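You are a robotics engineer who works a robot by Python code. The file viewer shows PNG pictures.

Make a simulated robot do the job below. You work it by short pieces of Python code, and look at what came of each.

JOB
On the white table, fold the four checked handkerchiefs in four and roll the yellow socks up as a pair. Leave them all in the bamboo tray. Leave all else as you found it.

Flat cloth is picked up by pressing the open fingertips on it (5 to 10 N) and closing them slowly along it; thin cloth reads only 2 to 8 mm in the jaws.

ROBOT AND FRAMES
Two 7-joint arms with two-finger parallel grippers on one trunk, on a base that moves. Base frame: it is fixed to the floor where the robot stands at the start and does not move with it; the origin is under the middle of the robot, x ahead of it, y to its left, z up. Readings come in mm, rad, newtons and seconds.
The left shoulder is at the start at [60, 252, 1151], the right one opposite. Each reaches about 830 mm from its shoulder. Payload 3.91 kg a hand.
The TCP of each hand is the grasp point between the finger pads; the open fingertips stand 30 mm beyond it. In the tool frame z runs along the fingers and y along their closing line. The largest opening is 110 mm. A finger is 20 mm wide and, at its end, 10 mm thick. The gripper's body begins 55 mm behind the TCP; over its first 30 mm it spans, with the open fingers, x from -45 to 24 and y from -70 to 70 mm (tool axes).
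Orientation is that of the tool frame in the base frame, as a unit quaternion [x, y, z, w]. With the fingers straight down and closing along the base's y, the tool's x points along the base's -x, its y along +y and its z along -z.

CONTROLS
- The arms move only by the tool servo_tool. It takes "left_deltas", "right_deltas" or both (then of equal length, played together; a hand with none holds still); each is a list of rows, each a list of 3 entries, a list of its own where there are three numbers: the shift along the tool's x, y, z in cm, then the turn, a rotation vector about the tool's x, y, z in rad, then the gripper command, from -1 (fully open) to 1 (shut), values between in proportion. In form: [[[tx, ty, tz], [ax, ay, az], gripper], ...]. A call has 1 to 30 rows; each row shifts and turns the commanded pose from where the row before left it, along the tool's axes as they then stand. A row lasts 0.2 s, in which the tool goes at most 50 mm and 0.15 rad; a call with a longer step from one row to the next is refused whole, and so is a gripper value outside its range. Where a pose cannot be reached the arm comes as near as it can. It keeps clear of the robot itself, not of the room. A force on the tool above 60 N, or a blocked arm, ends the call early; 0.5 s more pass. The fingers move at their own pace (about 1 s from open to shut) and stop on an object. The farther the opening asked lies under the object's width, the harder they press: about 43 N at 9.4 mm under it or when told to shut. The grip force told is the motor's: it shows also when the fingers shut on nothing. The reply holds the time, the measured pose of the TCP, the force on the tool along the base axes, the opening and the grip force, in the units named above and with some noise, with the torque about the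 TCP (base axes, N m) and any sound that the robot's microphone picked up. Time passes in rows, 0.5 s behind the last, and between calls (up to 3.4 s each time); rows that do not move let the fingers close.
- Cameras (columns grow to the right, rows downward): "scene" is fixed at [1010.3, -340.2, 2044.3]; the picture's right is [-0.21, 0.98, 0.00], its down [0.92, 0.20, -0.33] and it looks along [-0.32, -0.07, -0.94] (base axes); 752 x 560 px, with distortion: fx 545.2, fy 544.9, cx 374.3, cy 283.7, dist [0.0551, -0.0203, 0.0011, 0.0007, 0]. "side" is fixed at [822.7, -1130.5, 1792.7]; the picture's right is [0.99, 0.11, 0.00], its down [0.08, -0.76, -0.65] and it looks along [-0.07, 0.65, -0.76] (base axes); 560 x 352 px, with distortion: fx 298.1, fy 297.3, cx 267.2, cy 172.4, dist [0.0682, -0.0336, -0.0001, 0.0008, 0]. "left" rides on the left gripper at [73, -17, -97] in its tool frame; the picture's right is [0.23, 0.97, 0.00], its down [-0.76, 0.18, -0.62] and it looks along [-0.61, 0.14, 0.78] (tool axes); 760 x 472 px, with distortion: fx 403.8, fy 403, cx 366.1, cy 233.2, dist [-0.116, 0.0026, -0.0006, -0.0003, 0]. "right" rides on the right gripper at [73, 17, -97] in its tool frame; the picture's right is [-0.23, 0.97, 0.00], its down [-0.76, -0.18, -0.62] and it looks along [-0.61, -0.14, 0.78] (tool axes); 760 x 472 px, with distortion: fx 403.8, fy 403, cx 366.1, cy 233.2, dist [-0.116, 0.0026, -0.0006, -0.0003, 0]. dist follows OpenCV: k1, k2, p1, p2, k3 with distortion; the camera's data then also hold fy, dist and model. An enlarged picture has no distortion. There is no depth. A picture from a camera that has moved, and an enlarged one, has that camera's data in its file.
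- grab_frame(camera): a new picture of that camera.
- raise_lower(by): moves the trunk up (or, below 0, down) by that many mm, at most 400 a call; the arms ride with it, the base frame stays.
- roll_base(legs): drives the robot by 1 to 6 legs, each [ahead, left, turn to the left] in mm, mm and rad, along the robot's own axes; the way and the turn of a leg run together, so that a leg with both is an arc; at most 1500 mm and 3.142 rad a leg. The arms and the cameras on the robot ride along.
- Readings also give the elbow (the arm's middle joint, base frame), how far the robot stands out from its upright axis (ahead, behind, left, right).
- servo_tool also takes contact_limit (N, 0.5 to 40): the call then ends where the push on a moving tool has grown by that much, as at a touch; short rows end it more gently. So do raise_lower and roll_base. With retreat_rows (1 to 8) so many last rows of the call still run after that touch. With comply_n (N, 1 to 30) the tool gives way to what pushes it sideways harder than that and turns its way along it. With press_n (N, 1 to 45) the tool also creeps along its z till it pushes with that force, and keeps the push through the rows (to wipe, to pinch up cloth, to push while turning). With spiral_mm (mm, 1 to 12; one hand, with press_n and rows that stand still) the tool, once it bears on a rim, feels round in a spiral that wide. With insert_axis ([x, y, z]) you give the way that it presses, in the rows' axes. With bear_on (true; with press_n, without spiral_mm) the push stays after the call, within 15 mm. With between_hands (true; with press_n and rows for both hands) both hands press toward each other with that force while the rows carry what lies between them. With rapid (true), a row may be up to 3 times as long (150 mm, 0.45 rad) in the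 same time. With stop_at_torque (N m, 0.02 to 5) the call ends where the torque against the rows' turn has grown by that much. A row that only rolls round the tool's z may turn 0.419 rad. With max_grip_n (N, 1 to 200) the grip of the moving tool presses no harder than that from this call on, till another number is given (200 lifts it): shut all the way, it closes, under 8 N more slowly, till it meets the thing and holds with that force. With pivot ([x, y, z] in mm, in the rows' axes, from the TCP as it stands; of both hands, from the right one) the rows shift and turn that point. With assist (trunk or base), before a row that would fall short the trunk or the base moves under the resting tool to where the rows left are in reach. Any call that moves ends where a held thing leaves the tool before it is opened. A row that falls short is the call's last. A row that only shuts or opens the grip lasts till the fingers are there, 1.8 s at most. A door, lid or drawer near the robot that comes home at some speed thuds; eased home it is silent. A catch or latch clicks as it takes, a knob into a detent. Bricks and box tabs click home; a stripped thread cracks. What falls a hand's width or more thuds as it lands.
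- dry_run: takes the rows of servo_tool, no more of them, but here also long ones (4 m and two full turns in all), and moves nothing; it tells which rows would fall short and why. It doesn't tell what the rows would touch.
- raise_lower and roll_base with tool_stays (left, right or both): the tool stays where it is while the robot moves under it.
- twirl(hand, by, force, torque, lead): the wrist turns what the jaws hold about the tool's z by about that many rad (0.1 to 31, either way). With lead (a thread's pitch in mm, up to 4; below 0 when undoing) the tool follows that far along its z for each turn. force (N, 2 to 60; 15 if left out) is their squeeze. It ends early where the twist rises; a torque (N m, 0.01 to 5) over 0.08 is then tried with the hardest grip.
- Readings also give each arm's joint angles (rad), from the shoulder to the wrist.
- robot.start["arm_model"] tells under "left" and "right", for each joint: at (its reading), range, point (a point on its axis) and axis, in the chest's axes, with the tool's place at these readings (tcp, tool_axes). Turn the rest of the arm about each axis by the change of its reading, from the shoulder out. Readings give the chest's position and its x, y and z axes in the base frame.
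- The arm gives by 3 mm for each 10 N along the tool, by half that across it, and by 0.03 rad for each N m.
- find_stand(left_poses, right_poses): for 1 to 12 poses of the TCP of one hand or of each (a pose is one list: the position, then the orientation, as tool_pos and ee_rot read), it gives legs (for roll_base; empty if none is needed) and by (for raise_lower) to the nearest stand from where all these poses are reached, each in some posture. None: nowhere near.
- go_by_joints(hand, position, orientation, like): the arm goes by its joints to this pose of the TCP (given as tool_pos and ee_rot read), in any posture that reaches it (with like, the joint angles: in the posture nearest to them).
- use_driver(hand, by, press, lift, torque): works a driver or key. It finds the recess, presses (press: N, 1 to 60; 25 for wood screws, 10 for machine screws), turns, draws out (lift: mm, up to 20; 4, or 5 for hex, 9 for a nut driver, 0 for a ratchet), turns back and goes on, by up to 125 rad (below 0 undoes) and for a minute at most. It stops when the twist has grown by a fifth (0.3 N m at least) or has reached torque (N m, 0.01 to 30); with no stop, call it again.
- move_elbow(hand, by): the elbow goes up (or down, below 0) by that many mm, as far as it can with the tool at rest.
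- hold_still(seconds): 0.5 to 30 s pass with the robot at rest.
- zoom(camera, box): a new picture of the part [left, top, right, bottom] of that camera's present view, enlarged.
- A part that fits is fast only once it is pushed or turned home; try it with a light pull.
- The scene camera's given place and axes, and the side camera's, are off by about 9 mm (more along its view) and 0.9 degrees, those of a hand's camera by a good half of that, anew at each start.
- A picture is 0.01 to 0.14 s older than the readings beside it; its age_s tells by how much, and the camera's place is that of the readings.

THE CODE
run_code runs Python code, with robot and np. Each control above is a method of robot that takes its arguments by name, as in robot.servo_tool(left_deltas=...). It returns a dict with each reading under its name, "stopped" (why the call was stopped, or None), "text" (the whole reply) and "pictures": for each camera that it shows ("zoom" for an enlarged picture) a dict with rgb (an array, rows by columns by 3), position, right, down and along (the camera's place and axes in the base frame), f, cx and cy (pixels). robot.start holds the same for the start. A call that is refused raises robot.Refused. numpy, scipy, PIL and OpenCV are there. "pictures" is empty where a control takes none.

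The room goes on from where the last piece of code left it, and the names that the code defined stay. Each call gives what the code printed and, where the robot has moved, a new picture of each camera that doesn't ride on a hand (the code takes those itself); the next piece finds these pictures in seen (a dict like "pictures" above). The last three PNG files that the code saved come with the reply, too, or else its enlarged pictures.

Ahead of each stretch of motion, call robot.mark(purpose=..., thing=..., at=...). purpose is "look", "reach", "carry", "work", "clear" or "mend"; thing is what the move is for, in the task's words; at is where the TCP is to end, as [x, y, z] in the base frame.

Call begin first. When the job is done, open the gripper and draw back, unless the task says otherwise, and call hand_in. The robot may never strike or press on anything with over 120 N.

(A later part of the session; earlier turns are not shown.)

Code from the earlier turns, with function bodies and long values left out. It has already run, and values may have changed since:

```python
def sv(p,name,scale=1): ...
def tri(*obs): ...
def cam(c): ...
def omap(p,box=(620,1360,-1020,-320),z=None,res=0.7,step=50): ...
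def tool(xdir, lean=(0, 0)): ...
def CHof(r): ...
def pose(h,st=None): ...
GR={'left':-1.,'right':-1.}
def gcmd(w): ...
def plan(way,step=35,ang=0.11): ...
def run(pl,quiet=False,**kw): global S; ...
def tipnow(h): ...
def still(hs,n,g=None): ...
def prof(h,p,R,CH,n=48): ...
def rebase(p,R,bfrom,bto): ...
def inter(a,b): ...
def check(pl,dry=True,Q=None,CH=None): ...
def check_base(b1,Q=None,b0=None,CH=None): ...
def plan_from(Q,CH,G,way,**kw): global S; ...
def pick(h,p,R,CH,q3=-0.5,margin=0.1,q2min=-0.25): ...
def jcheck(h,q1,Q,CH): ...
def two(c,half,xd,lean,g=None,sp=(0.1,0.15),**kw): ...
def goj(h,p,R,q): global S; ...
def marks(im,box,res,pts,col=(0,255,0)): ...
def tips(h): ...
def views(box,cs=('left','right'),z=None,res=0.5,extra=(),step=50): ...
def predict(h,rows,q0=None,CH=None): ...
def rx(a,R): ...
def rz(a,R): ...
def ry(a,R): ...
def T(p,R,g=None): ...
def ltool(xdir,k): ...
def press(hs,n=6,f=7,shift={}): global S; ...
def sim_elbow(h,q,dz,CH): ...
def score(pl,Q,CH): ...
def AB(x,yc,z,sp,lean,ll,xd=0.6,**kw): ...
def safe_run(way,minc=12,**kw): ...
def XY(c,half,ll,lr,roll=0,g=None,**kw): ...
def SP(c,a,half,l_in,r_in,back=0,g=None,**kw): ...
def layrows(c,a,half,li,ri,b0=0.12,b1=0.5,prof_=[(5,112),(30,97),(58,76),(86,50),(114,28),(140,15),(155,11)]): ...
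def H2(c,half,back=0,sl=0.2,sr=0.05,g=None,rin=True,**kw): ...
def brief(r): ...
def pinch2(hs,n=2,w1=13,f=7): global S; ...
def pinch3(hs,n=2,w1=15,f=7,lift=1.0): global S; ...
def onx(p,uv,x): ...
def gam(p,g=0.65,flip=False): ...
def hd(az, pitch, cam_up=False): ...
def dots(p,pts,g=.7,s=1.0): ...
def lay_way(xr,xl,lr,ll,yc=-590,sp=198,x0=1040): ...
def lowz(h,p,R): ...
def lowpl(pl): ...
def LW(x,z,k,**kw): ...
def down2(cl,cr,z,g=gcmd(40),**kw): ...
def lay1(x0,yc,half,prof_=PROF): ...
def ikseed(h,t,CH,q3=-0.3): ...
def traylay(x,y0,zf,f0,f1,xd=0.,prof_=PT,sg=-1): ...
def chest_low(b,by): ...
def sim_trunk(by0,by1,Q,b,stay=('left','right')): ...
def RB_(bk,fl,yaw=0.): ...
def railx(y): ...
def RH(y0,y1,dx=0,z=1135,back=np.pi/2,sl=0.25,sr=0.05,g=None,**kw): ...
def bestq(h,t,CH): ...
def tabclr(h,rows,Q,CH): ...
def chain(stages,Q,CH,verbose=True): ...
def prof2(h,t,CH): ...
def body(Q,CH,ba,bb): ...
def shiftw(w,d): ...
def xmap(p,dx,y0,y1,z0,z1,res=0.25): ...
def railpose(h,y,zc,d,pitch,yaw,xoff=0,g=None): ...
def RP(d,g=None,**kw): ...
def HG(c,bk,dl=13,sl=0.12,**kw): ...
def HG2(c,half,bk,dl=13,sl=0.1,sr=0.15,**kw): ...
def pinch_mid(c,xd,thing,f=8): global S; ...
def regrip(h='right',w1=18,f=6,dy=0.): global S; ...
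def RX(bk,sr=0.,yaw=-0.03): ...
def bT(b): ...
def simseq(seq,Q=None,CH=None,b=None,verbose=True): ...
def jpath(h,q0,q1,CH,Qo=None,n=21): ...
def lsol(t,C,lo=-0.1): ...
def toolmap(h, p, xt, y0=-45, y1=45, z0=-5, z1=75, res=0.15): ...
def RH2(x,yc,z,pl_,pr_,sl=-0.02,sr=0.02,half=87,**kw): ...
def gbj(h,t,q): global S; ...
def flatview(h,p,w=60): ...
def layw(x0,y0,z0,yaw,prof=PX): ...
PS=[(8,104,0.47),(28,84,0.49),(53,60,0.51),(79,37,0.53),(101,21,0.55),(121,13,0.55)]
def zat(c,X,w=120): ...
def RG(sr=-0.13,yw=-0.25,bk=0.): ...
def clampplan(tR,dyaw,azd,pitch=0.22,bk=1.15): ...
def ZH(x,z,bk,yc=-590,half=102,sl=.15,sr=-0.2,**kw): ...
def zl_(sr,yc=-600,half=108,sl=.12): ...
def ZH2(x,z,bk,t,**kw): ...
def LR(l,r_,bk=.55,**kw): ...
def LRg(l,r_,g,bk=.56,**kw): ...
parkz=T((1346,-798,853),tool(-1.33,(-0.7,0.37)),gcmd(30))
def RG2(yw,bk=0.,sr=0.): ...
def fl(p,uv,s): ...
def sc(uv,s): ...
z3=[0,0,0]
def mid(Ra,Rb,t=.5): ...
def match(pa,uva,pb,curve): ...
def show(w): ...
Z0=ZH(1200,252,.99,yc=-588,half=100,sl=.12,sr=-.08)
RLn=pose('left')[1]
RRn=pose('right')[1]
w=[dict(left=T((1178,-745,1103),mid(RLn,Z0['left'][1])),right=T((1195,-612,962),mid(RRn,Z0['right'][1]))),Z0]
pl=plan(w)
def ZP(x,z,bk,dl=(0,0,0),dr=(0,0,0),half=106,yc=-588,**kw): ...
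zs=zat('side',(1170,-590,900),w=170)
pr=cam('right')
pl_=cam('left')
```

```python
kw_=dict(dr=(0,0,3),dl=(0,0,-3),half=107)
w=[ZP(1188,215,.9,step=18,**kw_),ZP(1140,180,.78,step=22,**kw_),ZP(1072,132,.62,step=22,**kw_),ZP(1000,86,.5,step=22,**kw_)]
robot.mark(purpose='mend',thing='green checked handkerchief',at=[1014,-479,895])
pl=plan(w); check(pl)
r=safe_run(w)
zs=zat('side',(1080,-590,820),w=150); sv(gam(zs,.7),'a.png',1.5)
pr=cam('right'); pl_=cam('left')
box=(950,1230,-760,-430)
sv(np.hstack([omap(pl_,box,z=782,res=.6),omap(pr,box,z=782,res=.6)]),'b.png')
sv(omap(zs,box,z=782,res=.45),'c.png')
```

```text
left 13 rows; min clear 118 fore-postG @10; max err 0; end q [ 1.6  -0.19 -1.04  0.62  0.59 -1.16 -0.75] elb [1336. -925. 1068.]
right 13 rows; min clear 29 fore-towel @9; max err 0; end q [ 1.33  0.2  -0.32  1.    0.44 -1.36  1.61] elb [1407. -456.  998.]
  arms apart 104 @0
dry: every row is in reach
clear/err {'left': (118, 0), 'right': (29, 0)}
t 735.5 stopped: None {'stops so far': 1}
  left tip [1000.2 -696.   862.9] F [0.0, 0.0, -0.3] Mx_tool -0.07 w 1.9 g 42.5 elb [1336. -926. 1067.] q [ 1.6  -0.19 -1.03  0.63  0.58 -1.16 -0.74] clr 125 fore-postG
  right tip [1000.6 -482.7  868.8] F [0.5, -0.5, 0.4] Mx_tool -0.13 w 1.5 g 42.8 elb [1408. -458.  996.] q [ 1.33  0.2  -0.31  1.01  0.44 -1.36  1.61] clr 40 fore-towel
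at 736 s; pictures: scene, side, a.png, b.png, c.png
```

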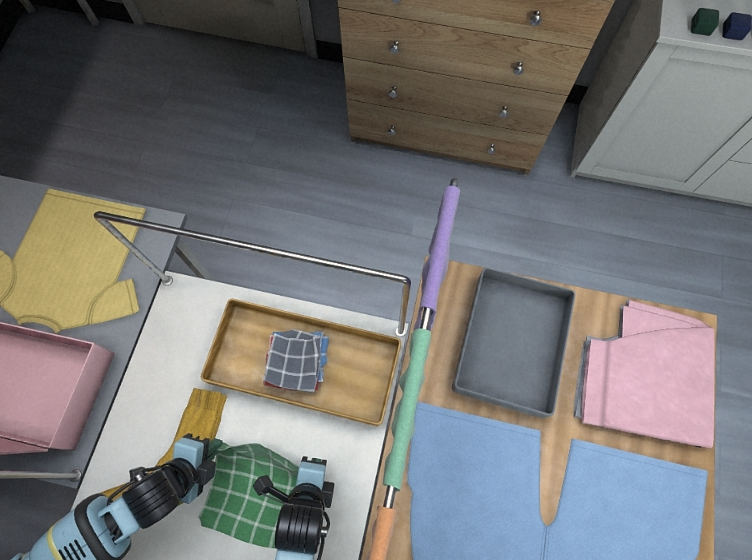

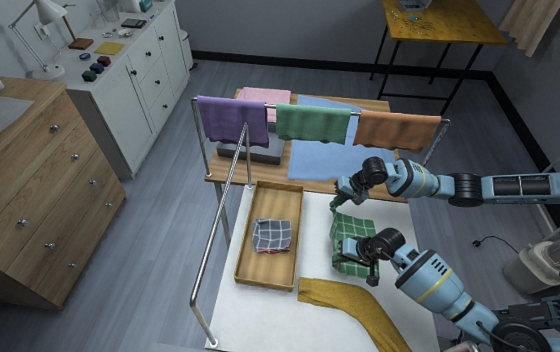

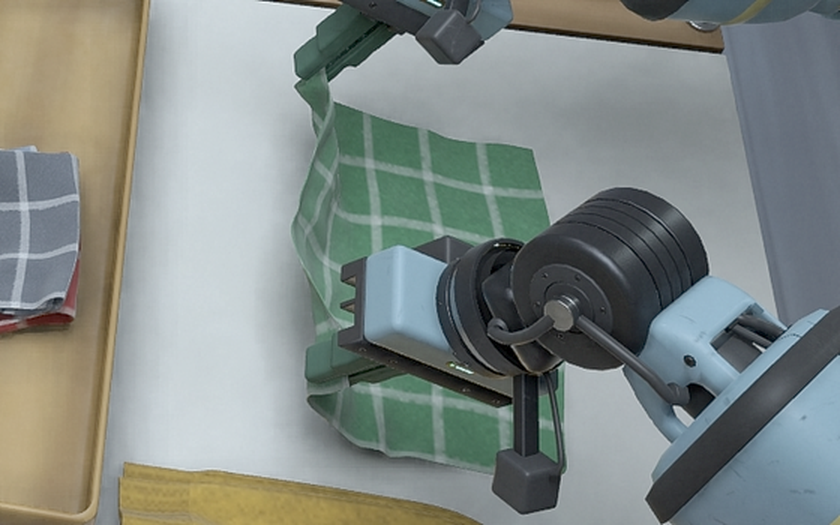

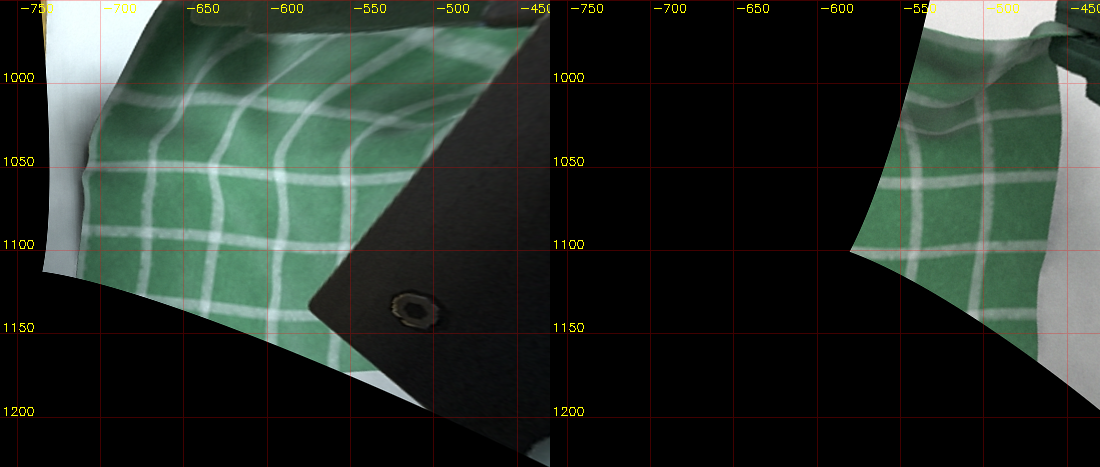

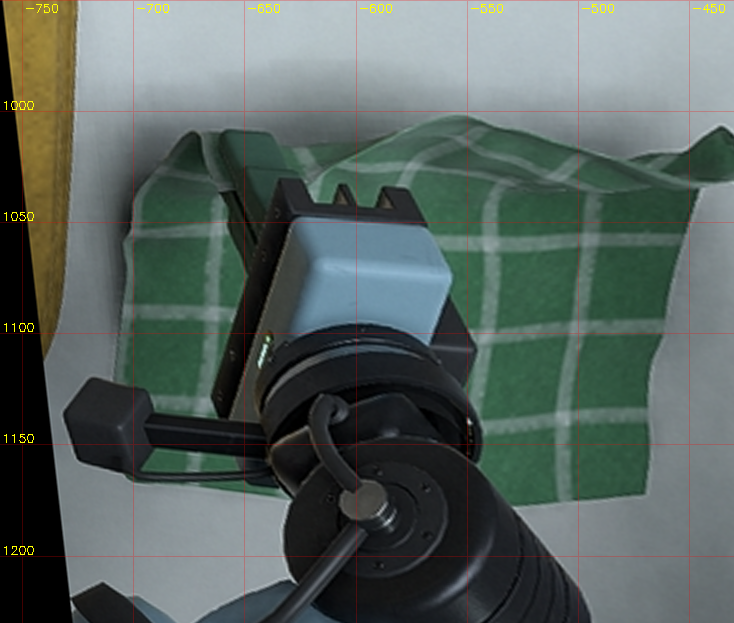

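```python
zc=zat('scene',(1100,-600,790),w=200); sv(omap(zc,(980,1220,-760,-430),z=782,res=.33,step=20),'a.png')
```

```text
at 736 s; pictures: a.png
```

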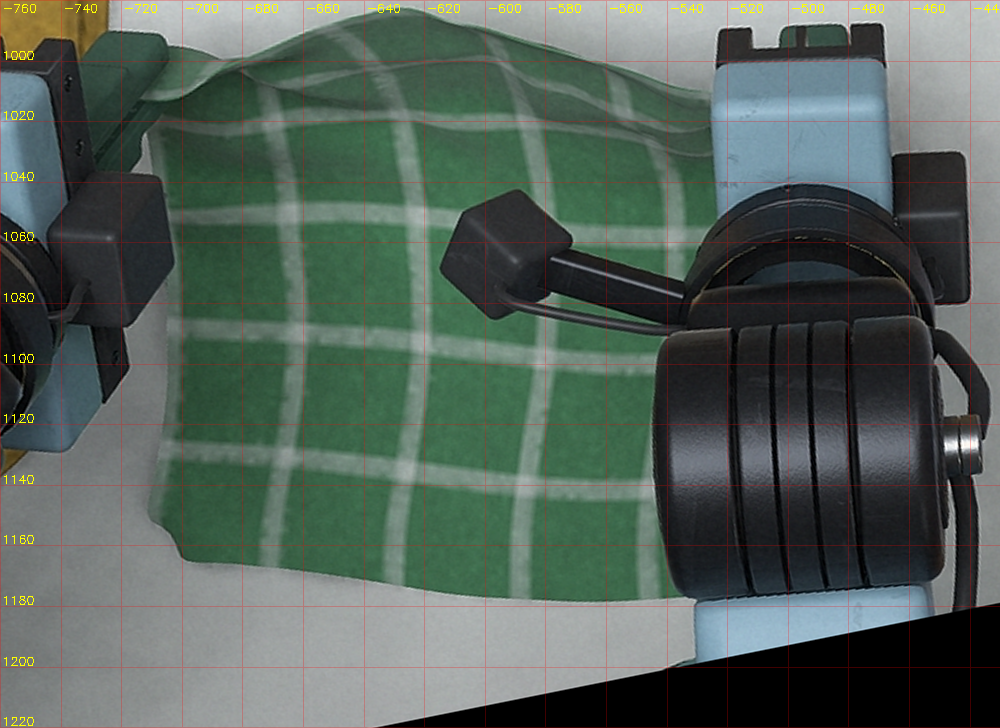

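```python
def ZR(x,z,bk,**kw): return LR((x-5,-695,z-1),(x+6,-482,z+1),bk=bk,**kw)
w=[ZR(1025,72,.5,step=16),ZR(1055,56,.51,step=16),ZR(1075,46,.52,step=14),ZR(1098,35,.53,step=14),ZR(1116,24,.54,step=12)]
robot.mark(purpose='mend',thing='green checked handkerchief',at=[1150,-480,822])
pl=plan(w); check(pl)
r=safe_run(w)
pr=cam('right'); pl_=cam('left')
zc=zat('scene',(1100,-600,790),w=200); sv(omap(zc,(980,1220,-760,-430),z=784,res=.33,step=20),'a.png')
zs=zat('side',(1090,-590,800),w=130); sv(gam(zs,.7),'b.png',1.5)
box=(980,1220,-760,-430)
sv(np.hstack([omap(pl_,box,z=782,res=.6),omap(pr,box,z=782,res=.6)]),'c.png')
```

```text
left 12 rows; min clear 123 fore-postG @2; max err 0; end q [ 1.32  0.02 -1.16  1.28  0.38 -1.35 -0.41] elb [1364. -996.  977.]
right 12 rows; min clear 37 fore-postW @8; max err 0; end q [ 0.86  0.33 -0.25  1.62  0.43 -1.42  1.73] elb [1526. -424.  899.]
  arms apart 104 @2
dry: every row is in reach
clear/err {'left': (123, 0), 'right': (37, 0)}
t 738.7 stopped: None {'stops so far': 1}
  left tip [1110.8 -695.6  803.2] F [0.0, 0.1, -0.5] Mx_tool -0.09 w 1.9 g 42.6 elb [1362. -996.  978.] q [ 1.33  0.02 -1.17  1.27  0.39 -1.36 -0.42] clr 144 fore-postG
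  right tip [1122.4 -481.6  805.7] F [0.3, -0.3, 0.4] Mx_tool -0.10 w 1.5 g 43.5 elb [1524. -422.  900.] q [ 0.87  0.34 -0.26  1.61  0.44 -1.43  1.74] clr 41 fore-postW
at 739 s; pictures: scene, side, a.png, b.png, c.png
```

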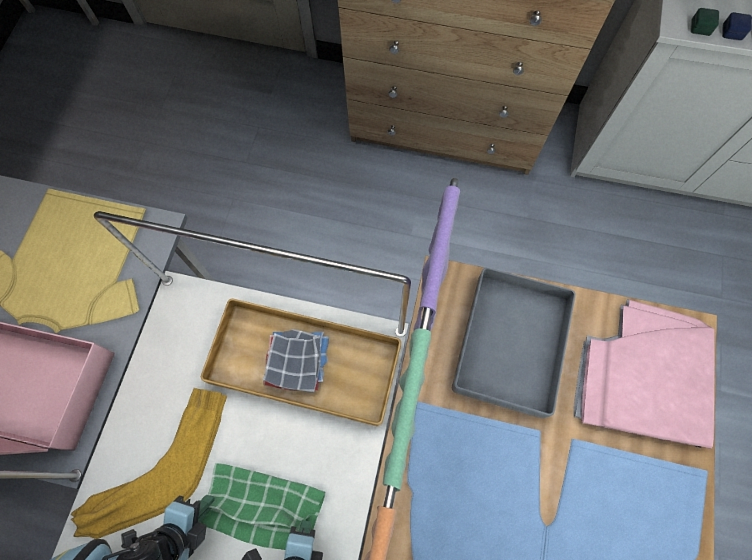

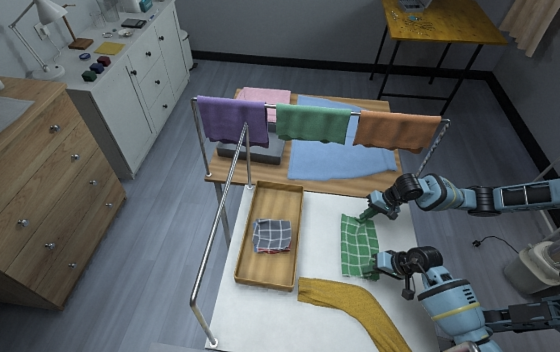

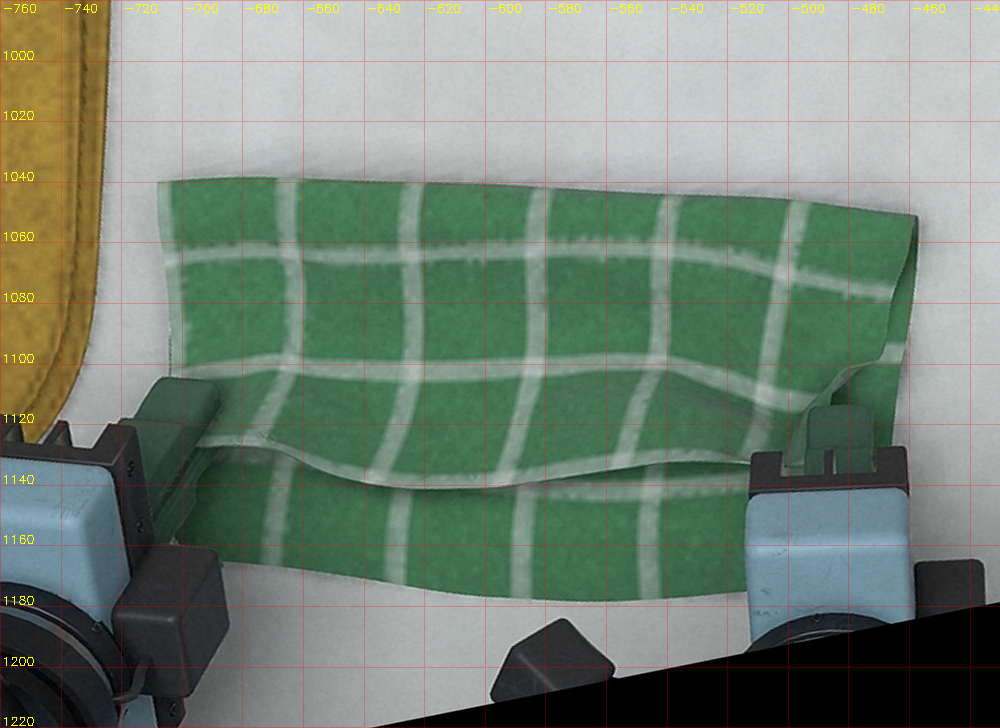

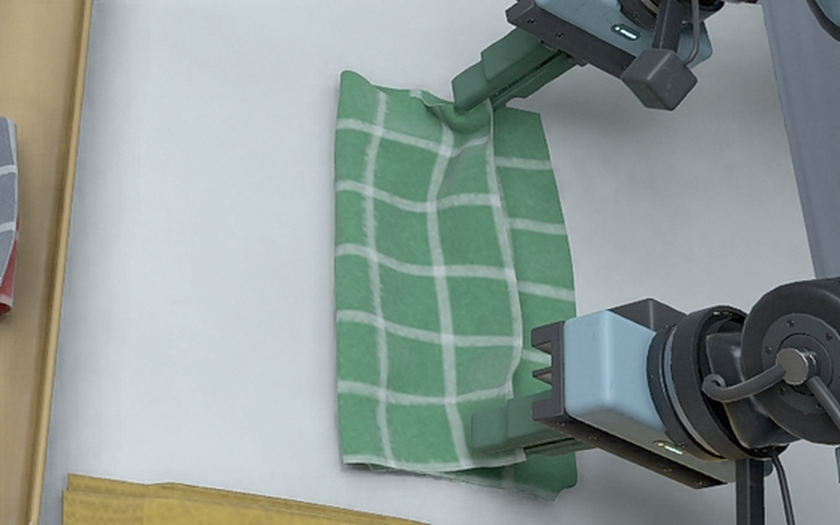

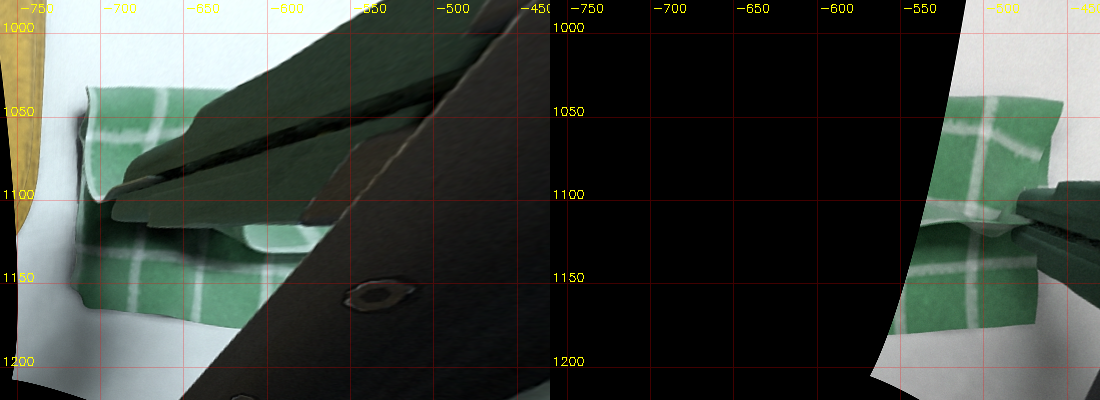

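```python
w=[LR((1124,-695,18),(1135,-481,20),bk=.55,step=8),LR((1134,-696,14),(1145,-481,15),bk=.56,step=6)]
robot.mark(purpose='mend',thing='green checked handkerchief',at=[1161,-479,820])
r=safe_run(w)
zc=zat('scene',(1100,-600,790),w=200); sv(omap(zc,(980,1220,-760,-430),z=784,res=.33,step=20),'a.png')
zs=zat('side',(1090,-590,800),w=130); sv(gam(zs,.7),'b.png',1.5)
```

```text
clear/err {'left': (148, 0), 'right': (44, 0)}
t 739.9 stopped: None {'stops so far': 1}
  left tip [1133.7 -695.5  793.9] F [0.0, 0.1, -0.3] Mx_tool -0.07 w 1.9 g 42.7 elb [ 1372. -1006.   963.] q [ 1.27  0.05 -1.2   1.38  0.32 -1.38 -0.34] clr 157 fore-postG
  right tip [1145.3 -481.4  794.6] F [0.3, -0.3, 0.5] Mx_tool -0.10 w 1.5 g 43.0 elb [1553. -418.  888.] q [ 0.77  0.36 -0.24  1.71  0.42 -1.4   1.75] clr 54 fore-postW
at 740 s; pictures: scene, side, a.png, b.png
```

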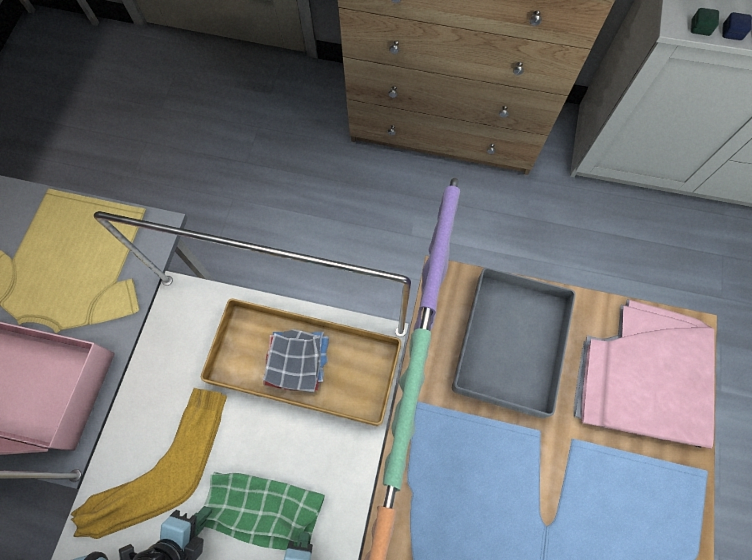

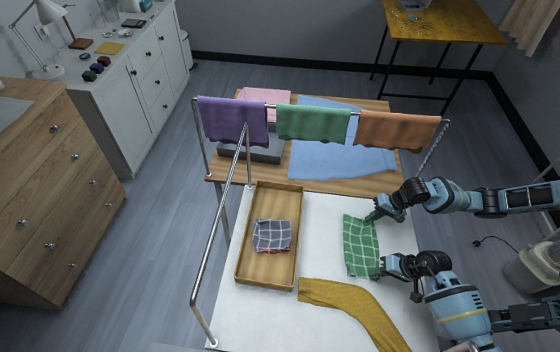

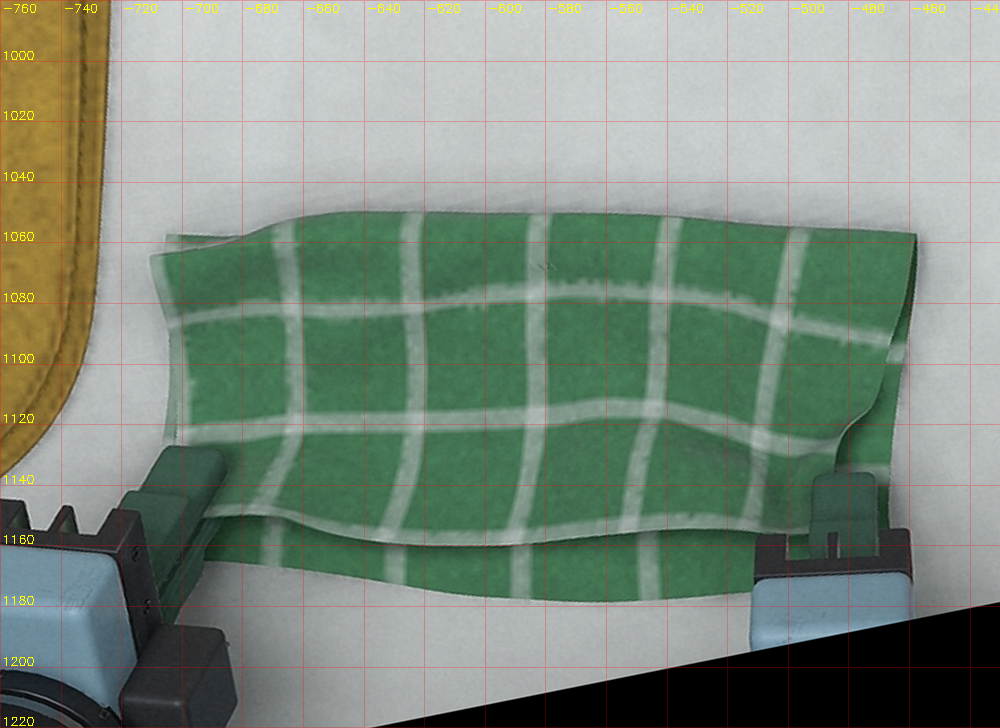

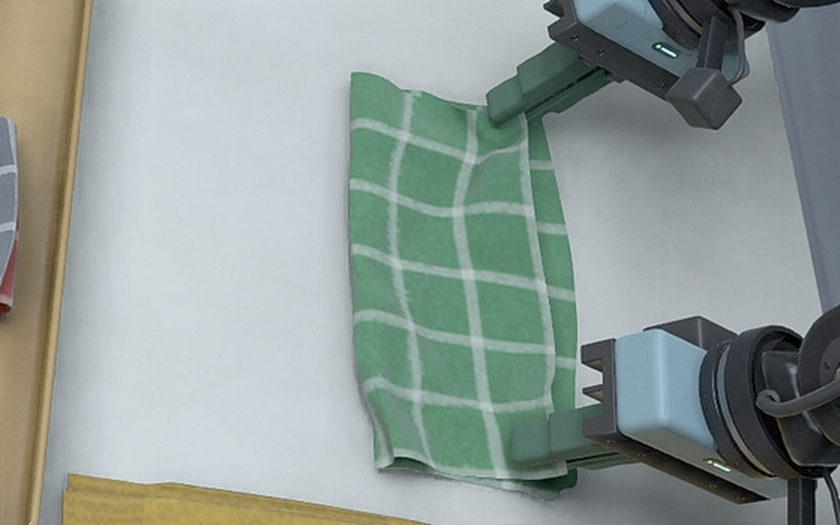

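```python
g=gcmd(19)
w=[LRg((1135,-696,15),(1149,-480,16),g,n=3),LRg((1150,-696,17),(1164,-480,18),g,step=8),LRg((1168,-698,30),(1180,-481,32),g,step=12),LRg((1190,-715,62),(1192,-500,64),gcmd(29),step=20)]
robot.mark(purpose='mend',thing='green checked handkerchief',at=[1208,-498,869])
r=safe_run(w)
zc=zat('scene',(1100,-600,790),w=200); sv(omap(zc,(980,1220,-760,-430),z=784,res=.33,step=20),'a.png')
zs=zat('side',(1090,-590,800),w=130); sv(gam(zs,.7),'b.png',1.5)
```

```text
clear/err {'left': (156, 0), 'right': (54, 0)}
t 742.5 stopped: None {'stops so far': 1}
  left tip [1189.6 -715.5  842.3] F [-0.2, 0.2, -0.6] Mx_tool -0.02 w 28.9 g 0.2 elb [ 1371. -1037.   961.] q [ 1.26  0.14 -1.2   1.71  0.35 -1.61 -0.27] clr 165 fore-postG
  right tip [1192.2 -499.8  843.6] F [0.5, -0.4, 0.1] Mx_tool -0.11 w 29.2 g 0.2 elb [1571. -409.  884.] q [ 0.71  0.39 -0.23  1.98  0.43 -1.59  1.85] clr 81 fore-postW
at 742 s; pictures: scene, side, a.png, b.png
```

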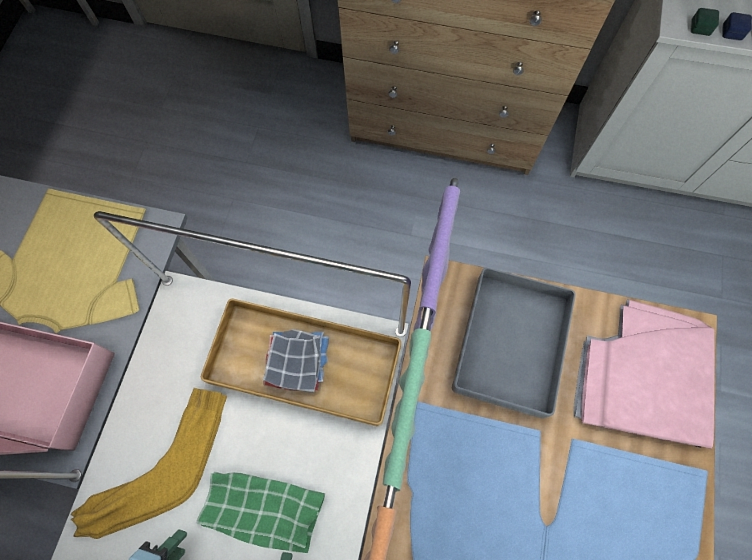

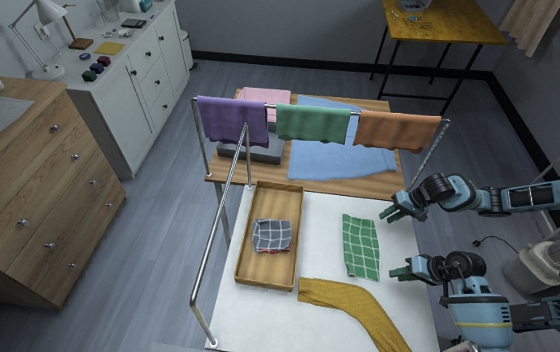

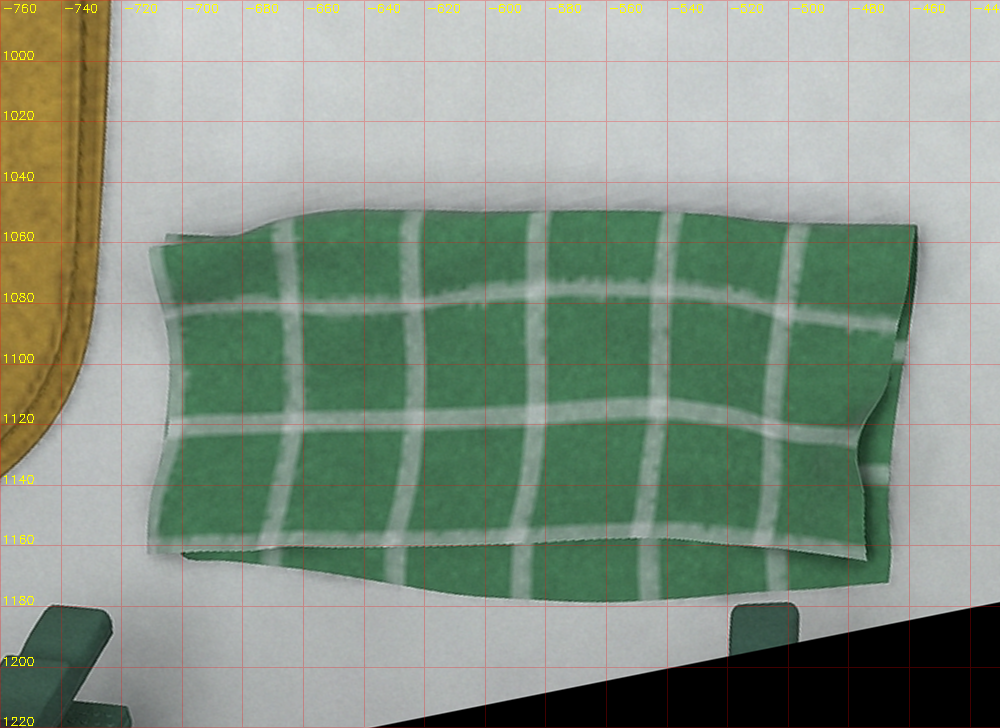

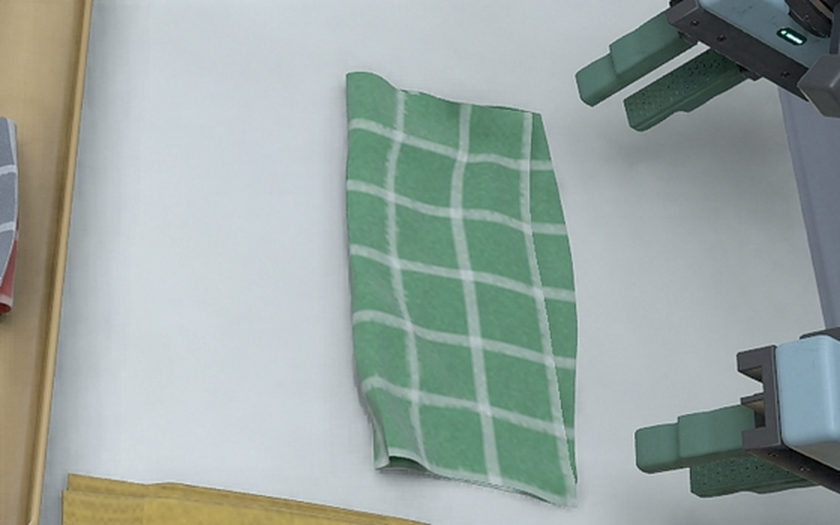

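```python
w=[dict(left=T((1270,-765,862),mid(pose('left')[1],parkz[1])),right=T((1150,-550,850),mid(pose('right')[1],tool(0)),gcmd(55)),ang=.14),dict(left=(parkz[0],parkz[1],None),right=T((1112,-584,815),tool(0)),ang=.14),dict(right=T((1109,-585,800),tool(0)),step=10)]
pl=plan(w); check(pl)
```

```text
left 14 rows; min clear 171 fore-postG @0; max err 0; end q [ 0.82  0.54 -1.34  2.44 -0.25 -1.51  0.2 ] elb [ 1489. -1175.   899.]
right 14 rows; min clear 51 fore-postW @3; max err 0; end q [ 1.4   0.19 -0.84  0.99  0.77 -1.68  0.44] elb [1396. -473. 1008.]
  arms apart 110 @0
dry: every row is in reach
at 742 s; pictures: scene, side
```

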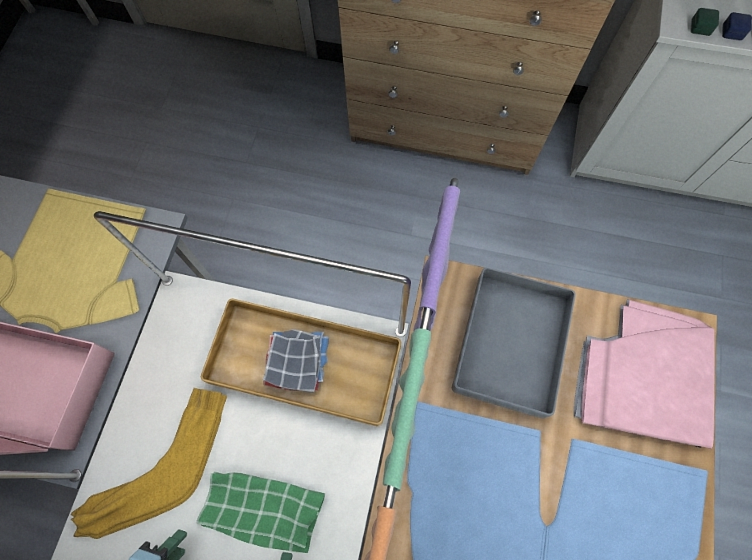

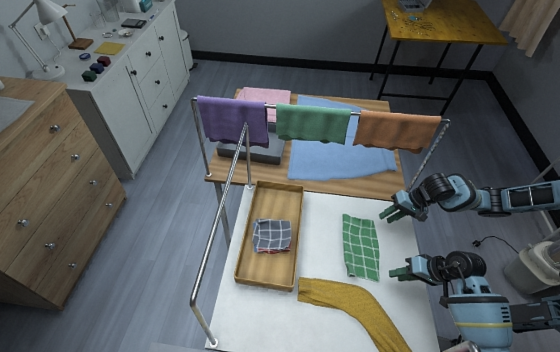

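```python
robot.mark(purpose='mend',thing='green checked handkerchief',at=[1109,-585,830])
r=run(pl)
pr=cam('right'); box=(1020,1200,-730,-440)
sv(marks(omap(pr,box,z=785,res=0.3,step=20),box,0.3,tips('right')),'a.png')
```

```text
t 745.7 stopped: None {'stops so far': 1}
  left tip [1346.  -797.4  853.6] F [0.1, 0.4, -0.4] Mx_tool -0.06 w 28.9 g 0.1 elb [ 1490. -1173.   898.] q [ 0.82  0.53 -1.33  2.44 -0.25 -1.52  0.18] clr 269 hand-postG
  right tip [1108.9 -584.9  801. ] F [0.3, -0.4, 0.5] Mx_tool 0.05 w 55.1 g 0.1 elb [1397. -475. 1005.] q [ 1.39  0.18 -0.81  0.99  0.75 -1.69  0.43] clr 95 elbow-postW
at 746 s; pictures: scene, side, a.png
```

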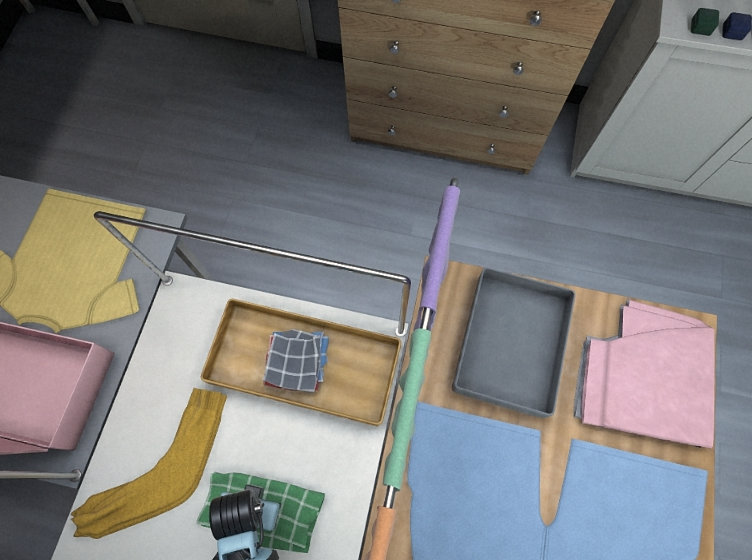

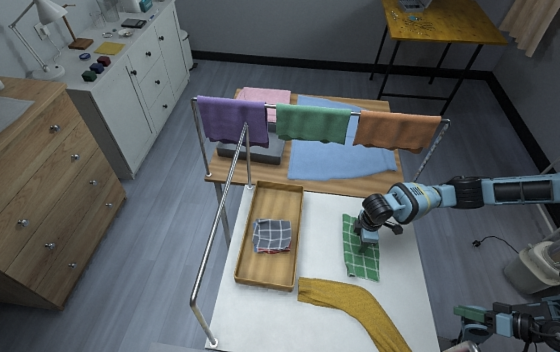

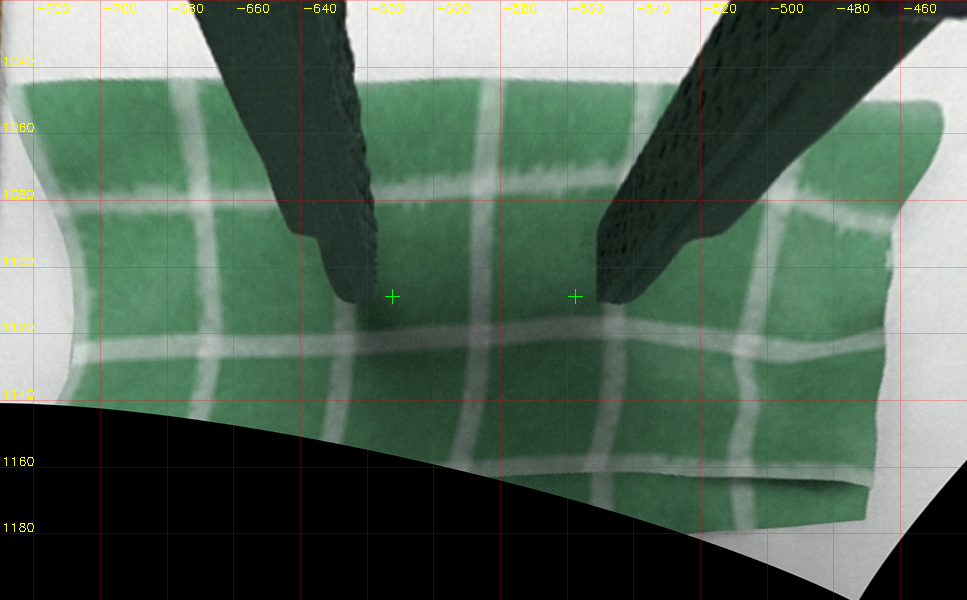

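```python
D=still(['right'],8); Rn=pose('right')[1]
D['right_deltas'][0][0]=list(map(float,Rn.T@np.array([1,-1,-8.])/10))
D['right_deltas'][1][0]=list(map(float,Rn.T@np.array([0,0,-6.])/10))
r=robot.servo_tool(**D,press_n=8); S=r; brief(r)
r=pinch3(['right'],n=7,w1=16,f=8)
pr=cam('right'); sv(gam(pr,.6),'a.png',1.3)
zs=zat('side',(1110,-585,800),w=120); sv(gam(zs,.7),'b.png',1.5)
```

```text
t 747.4 stopped: None {'stops so far': 1}
  left tip [1347.3 -797.4  853.5] F [-0.1, 0.3, -0.3] Mx_tool -0.04 w 28.9 g 0.0 elb [ 1490. -1173.   898.] q [ 0.82  0.53 -1.33  2.44 -0.25 -1.52  0.18] clr 270 hand-postG
  right tip [1109.5 -586.1  780.4] F [1.4, 0.2, 8.2] Mx_tool 0.24 w 55.1 g 0.5 elb [1399. -481. 1000.] q [ 1.37  0.16 -0.82  0.94  0.73 -1.64  0.41] clr 101 elbow-postW
slow: 754.8 [(15.9, 1.2)]
t 760.8 stopped: None {'stops so far': 1}
  left tip [1346.9 -797.4  853.6] F [-0.4, 0.3, -0.3] Mx_tool -0.01 w 28.9 g 0.1 elb [ 1490. -1173.   898.] q [ 0.82  0.53 -1.33  2.44 -0.25 -1.52  0.18] clr 270 hand-postG
  right tip [1109.  -586.   780.2] F [-1.1, -0.1, 6.7] Mx_tool 0.08 w 2.6 g 7.0 elb [1400. -480.  999.] q [ 1.37  0.16 -0.81  0.94  0.73 -1.64  0.41] clr 101 elbow-postW
at 761 s; pictures: scene, side, a.png, b.png
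```

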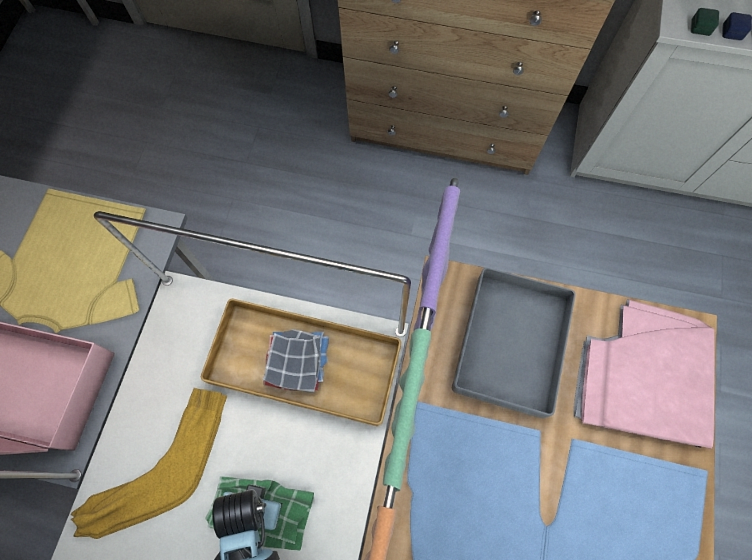

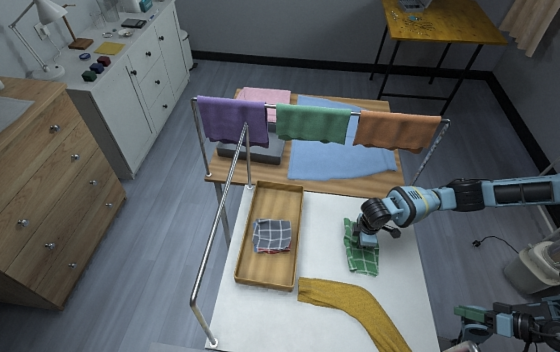

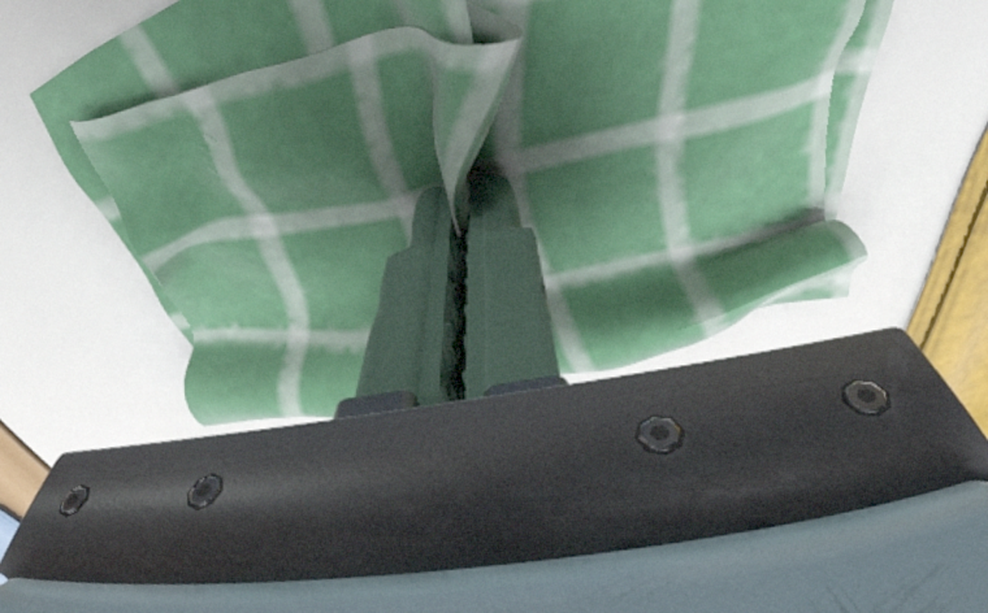

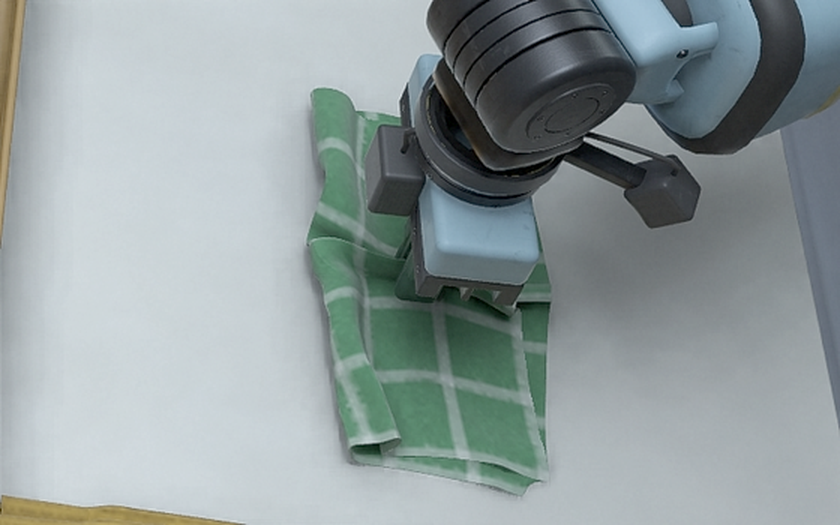

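```python
S=robot.servo_tool(right_deltas=[[z3,z3,gcmd(3.6)],[z3,z3,1.],[z3,z3,1.]],max_grip_n=200); GR['right']=1.; print(S['right_grip_width'],S['right_grip_force'])
w=[dict(right=T((1109,-586,812),tool(0)),step=11),dict(right=T((1106,-586,860),tool(0,(-.05,0))),step=16)]
robot.mark(purpose='mend',thing='green checked handkerchief',at=[1108,-586,890])
r=safe_run(w)
pr=cam('right'); sv(gam(pr,.6),'a.png',1.3)
zs=zat('side',(1110,-585,820),w=120); sv(gam(zs,.7),'b.png',1.5)
zl=zat('left',(1110,-585,820),w=330); sv(gam(zl,.6,True),'c.png',1.2)
```

```text
2.2 42.9
clear/err {'right': (83, 0)}
t 763.9 stopped: None {'stops so far': 1}
  left tip [1346.6 -797.5  853.6] F [-0.2, 0.2, -0.6] Mx_tool -0.03 w 28.9 g 0.1 elb [ 1490. -1173.   898.] q [ 0.82  0.53 -1.33  2.44 -0.25 -1.52  0.18] clr 270 hand-postG
  right tip [1107.1 -585.7  858.3] F [0.3, -0.1, 0.2] Mx_tool 0.01 w 2.2 g 43.5 elb [1394. -464. 1016.] q [ 1.42  0.21 -0.76  1.13  0.75 -1.8   0.48] clr 84 elbow-postW
at 764 s; pictures: scene, side, a.png, b.png, c.png
```

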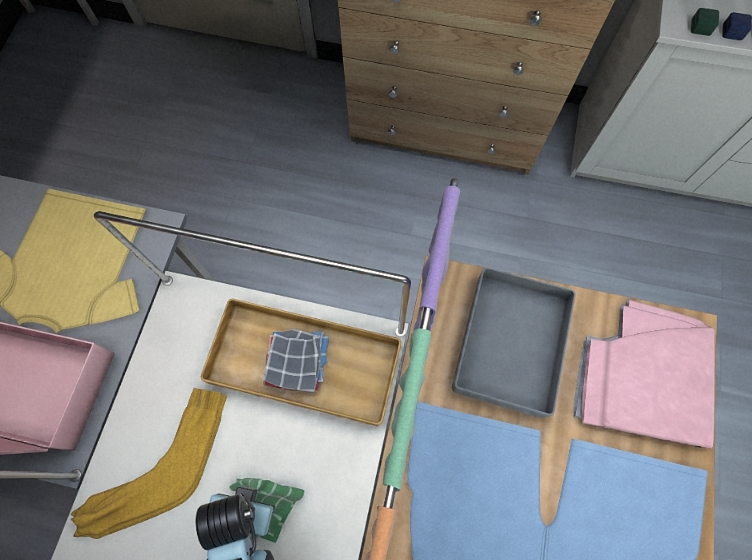

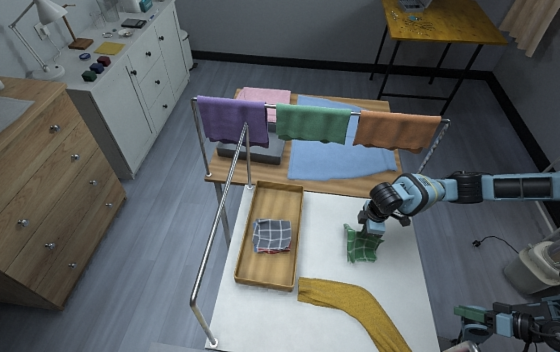

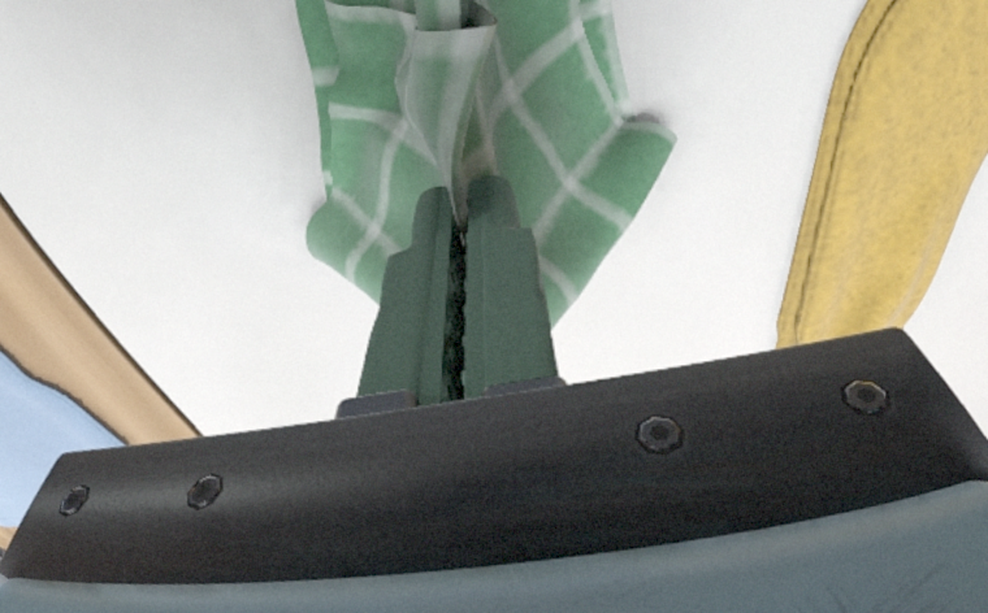

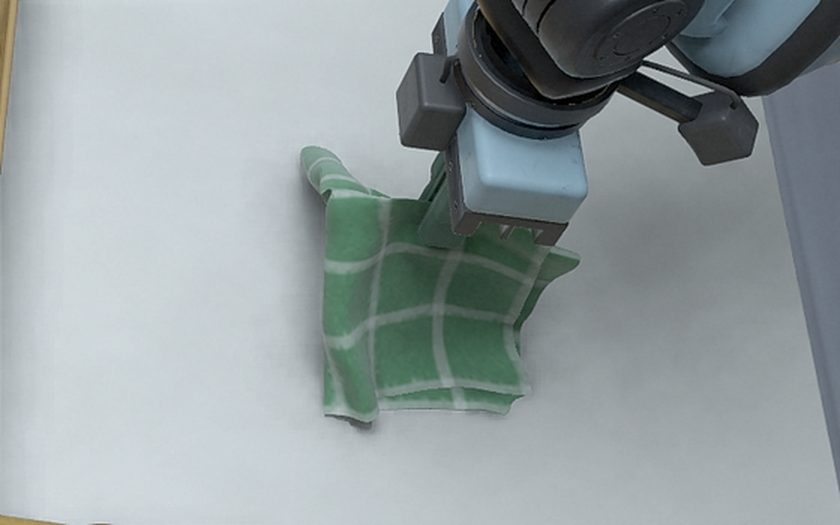

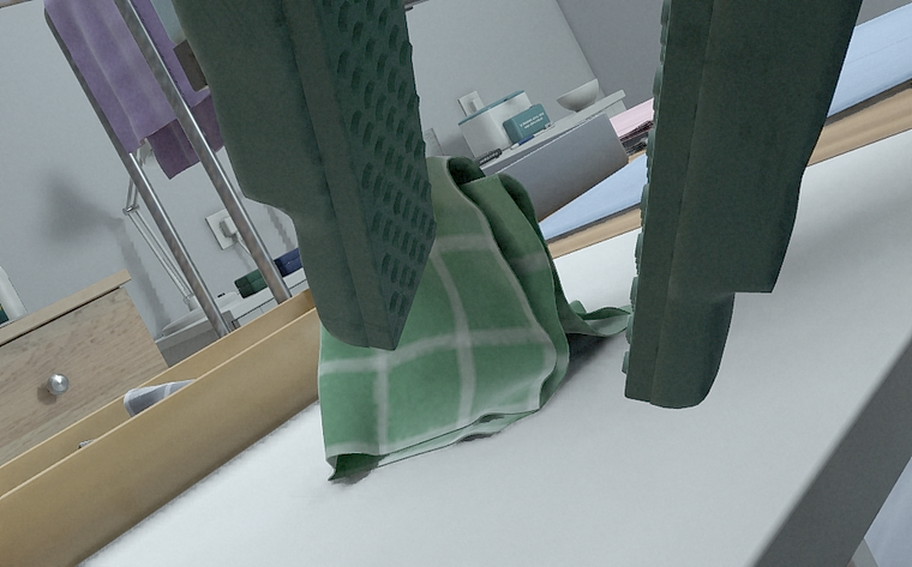

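```python
bT_=(1464,-783,3.08)
w_l=[dict(right=T((1102,-584,900),tool(-.3,(-.16,0))),ang=.14),dict(right=T((1095,-565,942),RX(.36,0,-.02)),ang=.14)]
w_o=[dict(right=T((790,-500,938),RX(.42,0,.02))),dict(right=T((735,-455,918),RX(.46,0,.02)),step=25)]
w_t=layw(716,-454,785,.0,PS)
for de in [0,-40,-70]:
    print(de); seq=[('lift',w_l)]+([('elbow','right',de)] if de else [])+[('base',bT_),('over',w_o),('lay',w_t)]
    simseq(seq)
```

```text
0
lift     | r clr 79 elbow-postW tab 188 err 0 q6min -1.91 q4 1.19-1.50 end q3 -0.40 q5 0.36 q7 1.92 | apart 250 n 13
base [1464.   -783.      3.08] {'left': '58 fore-postG tip [1098. -801.  854.]', 'right': '75 elbow-postW tip [ 839. -578.  942.]'}
over     | r clr 36 fore-towel tab 143 err 0 q6min -1.85 q4 0.94-1.45 end q3 -0.33 q5 0.41 q7 1.61 | apart 263 n 6
lay      | r clr 31 elbow-postW tab 72 err 0 q6min -1.41 q4 0.83-1.49 end q3 -0.28 q5 0.37 q7 1.75 | apart 290 n 14
-40
lift     | r clr 79 elbow-postW tab 188 err 0 q6min -1.91 q4 1.19-1.50 end q3 -0.40 q5 0.36 q7 1.92 | apart 250 n 13
elbow right 104 fore-towel [ 1.21 -0.05 -0.16  1.51  0.05 -1.95  1.69] [1418. -538.  963.]
base [1464.   -783.      3.08] {'left': '58 fore-postG tip [1098. -801.  854.]', 'right': '128 fore-towel tip [ 839. -578.  942.]'}
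over     | r clr 52 fore-towel tab 129 err 0 q6min -1.90 q4 0.94-1.45 end q3 -0.05 q5 0.15 q7 1.47 | apart 205 n 6
lay      | r clr 51 fore-towel tab 53 err 0 q6min -1.45 q4 0.83-1.49 end q3 -0.01 q5 0.17 q7 1.51 | apart 239 n 14
-70
lift     | r clr 79 elbow-postW tab 188 err 0 q6min -1.91 q4 1.19-1.50 end q3 -0.40 q5 0.36 q7 1.92 | apart 250 n 13
elbow right 113 fore-towel [ 1.21 -0.05 -0.16  1.51  0.05 -1.95  1.69] [1418. -538.  963.]
base [1464.   -783.      3.08] {'left': '58 fore-postG tip [1098. -801.  854.]', 'right': '128 fore-towel tip [ 839. -578.  942.]'}
over     | r clr 52 fore-towel tab 129 err 0 q6min -1.90 q4 0.94-1.45 end q3 -0.05 q5 0.15 q7 1.47 | apart 205 n 6
lay      | r clr 51 fore-towel tab 53 err 0 q6min -1.45 q4 0.83-1.49 end q3 -0.01 q5 0.17 q7 1.51 | apart 239 n 14
at 764 s; pictures: none, as the robot has not moved
```

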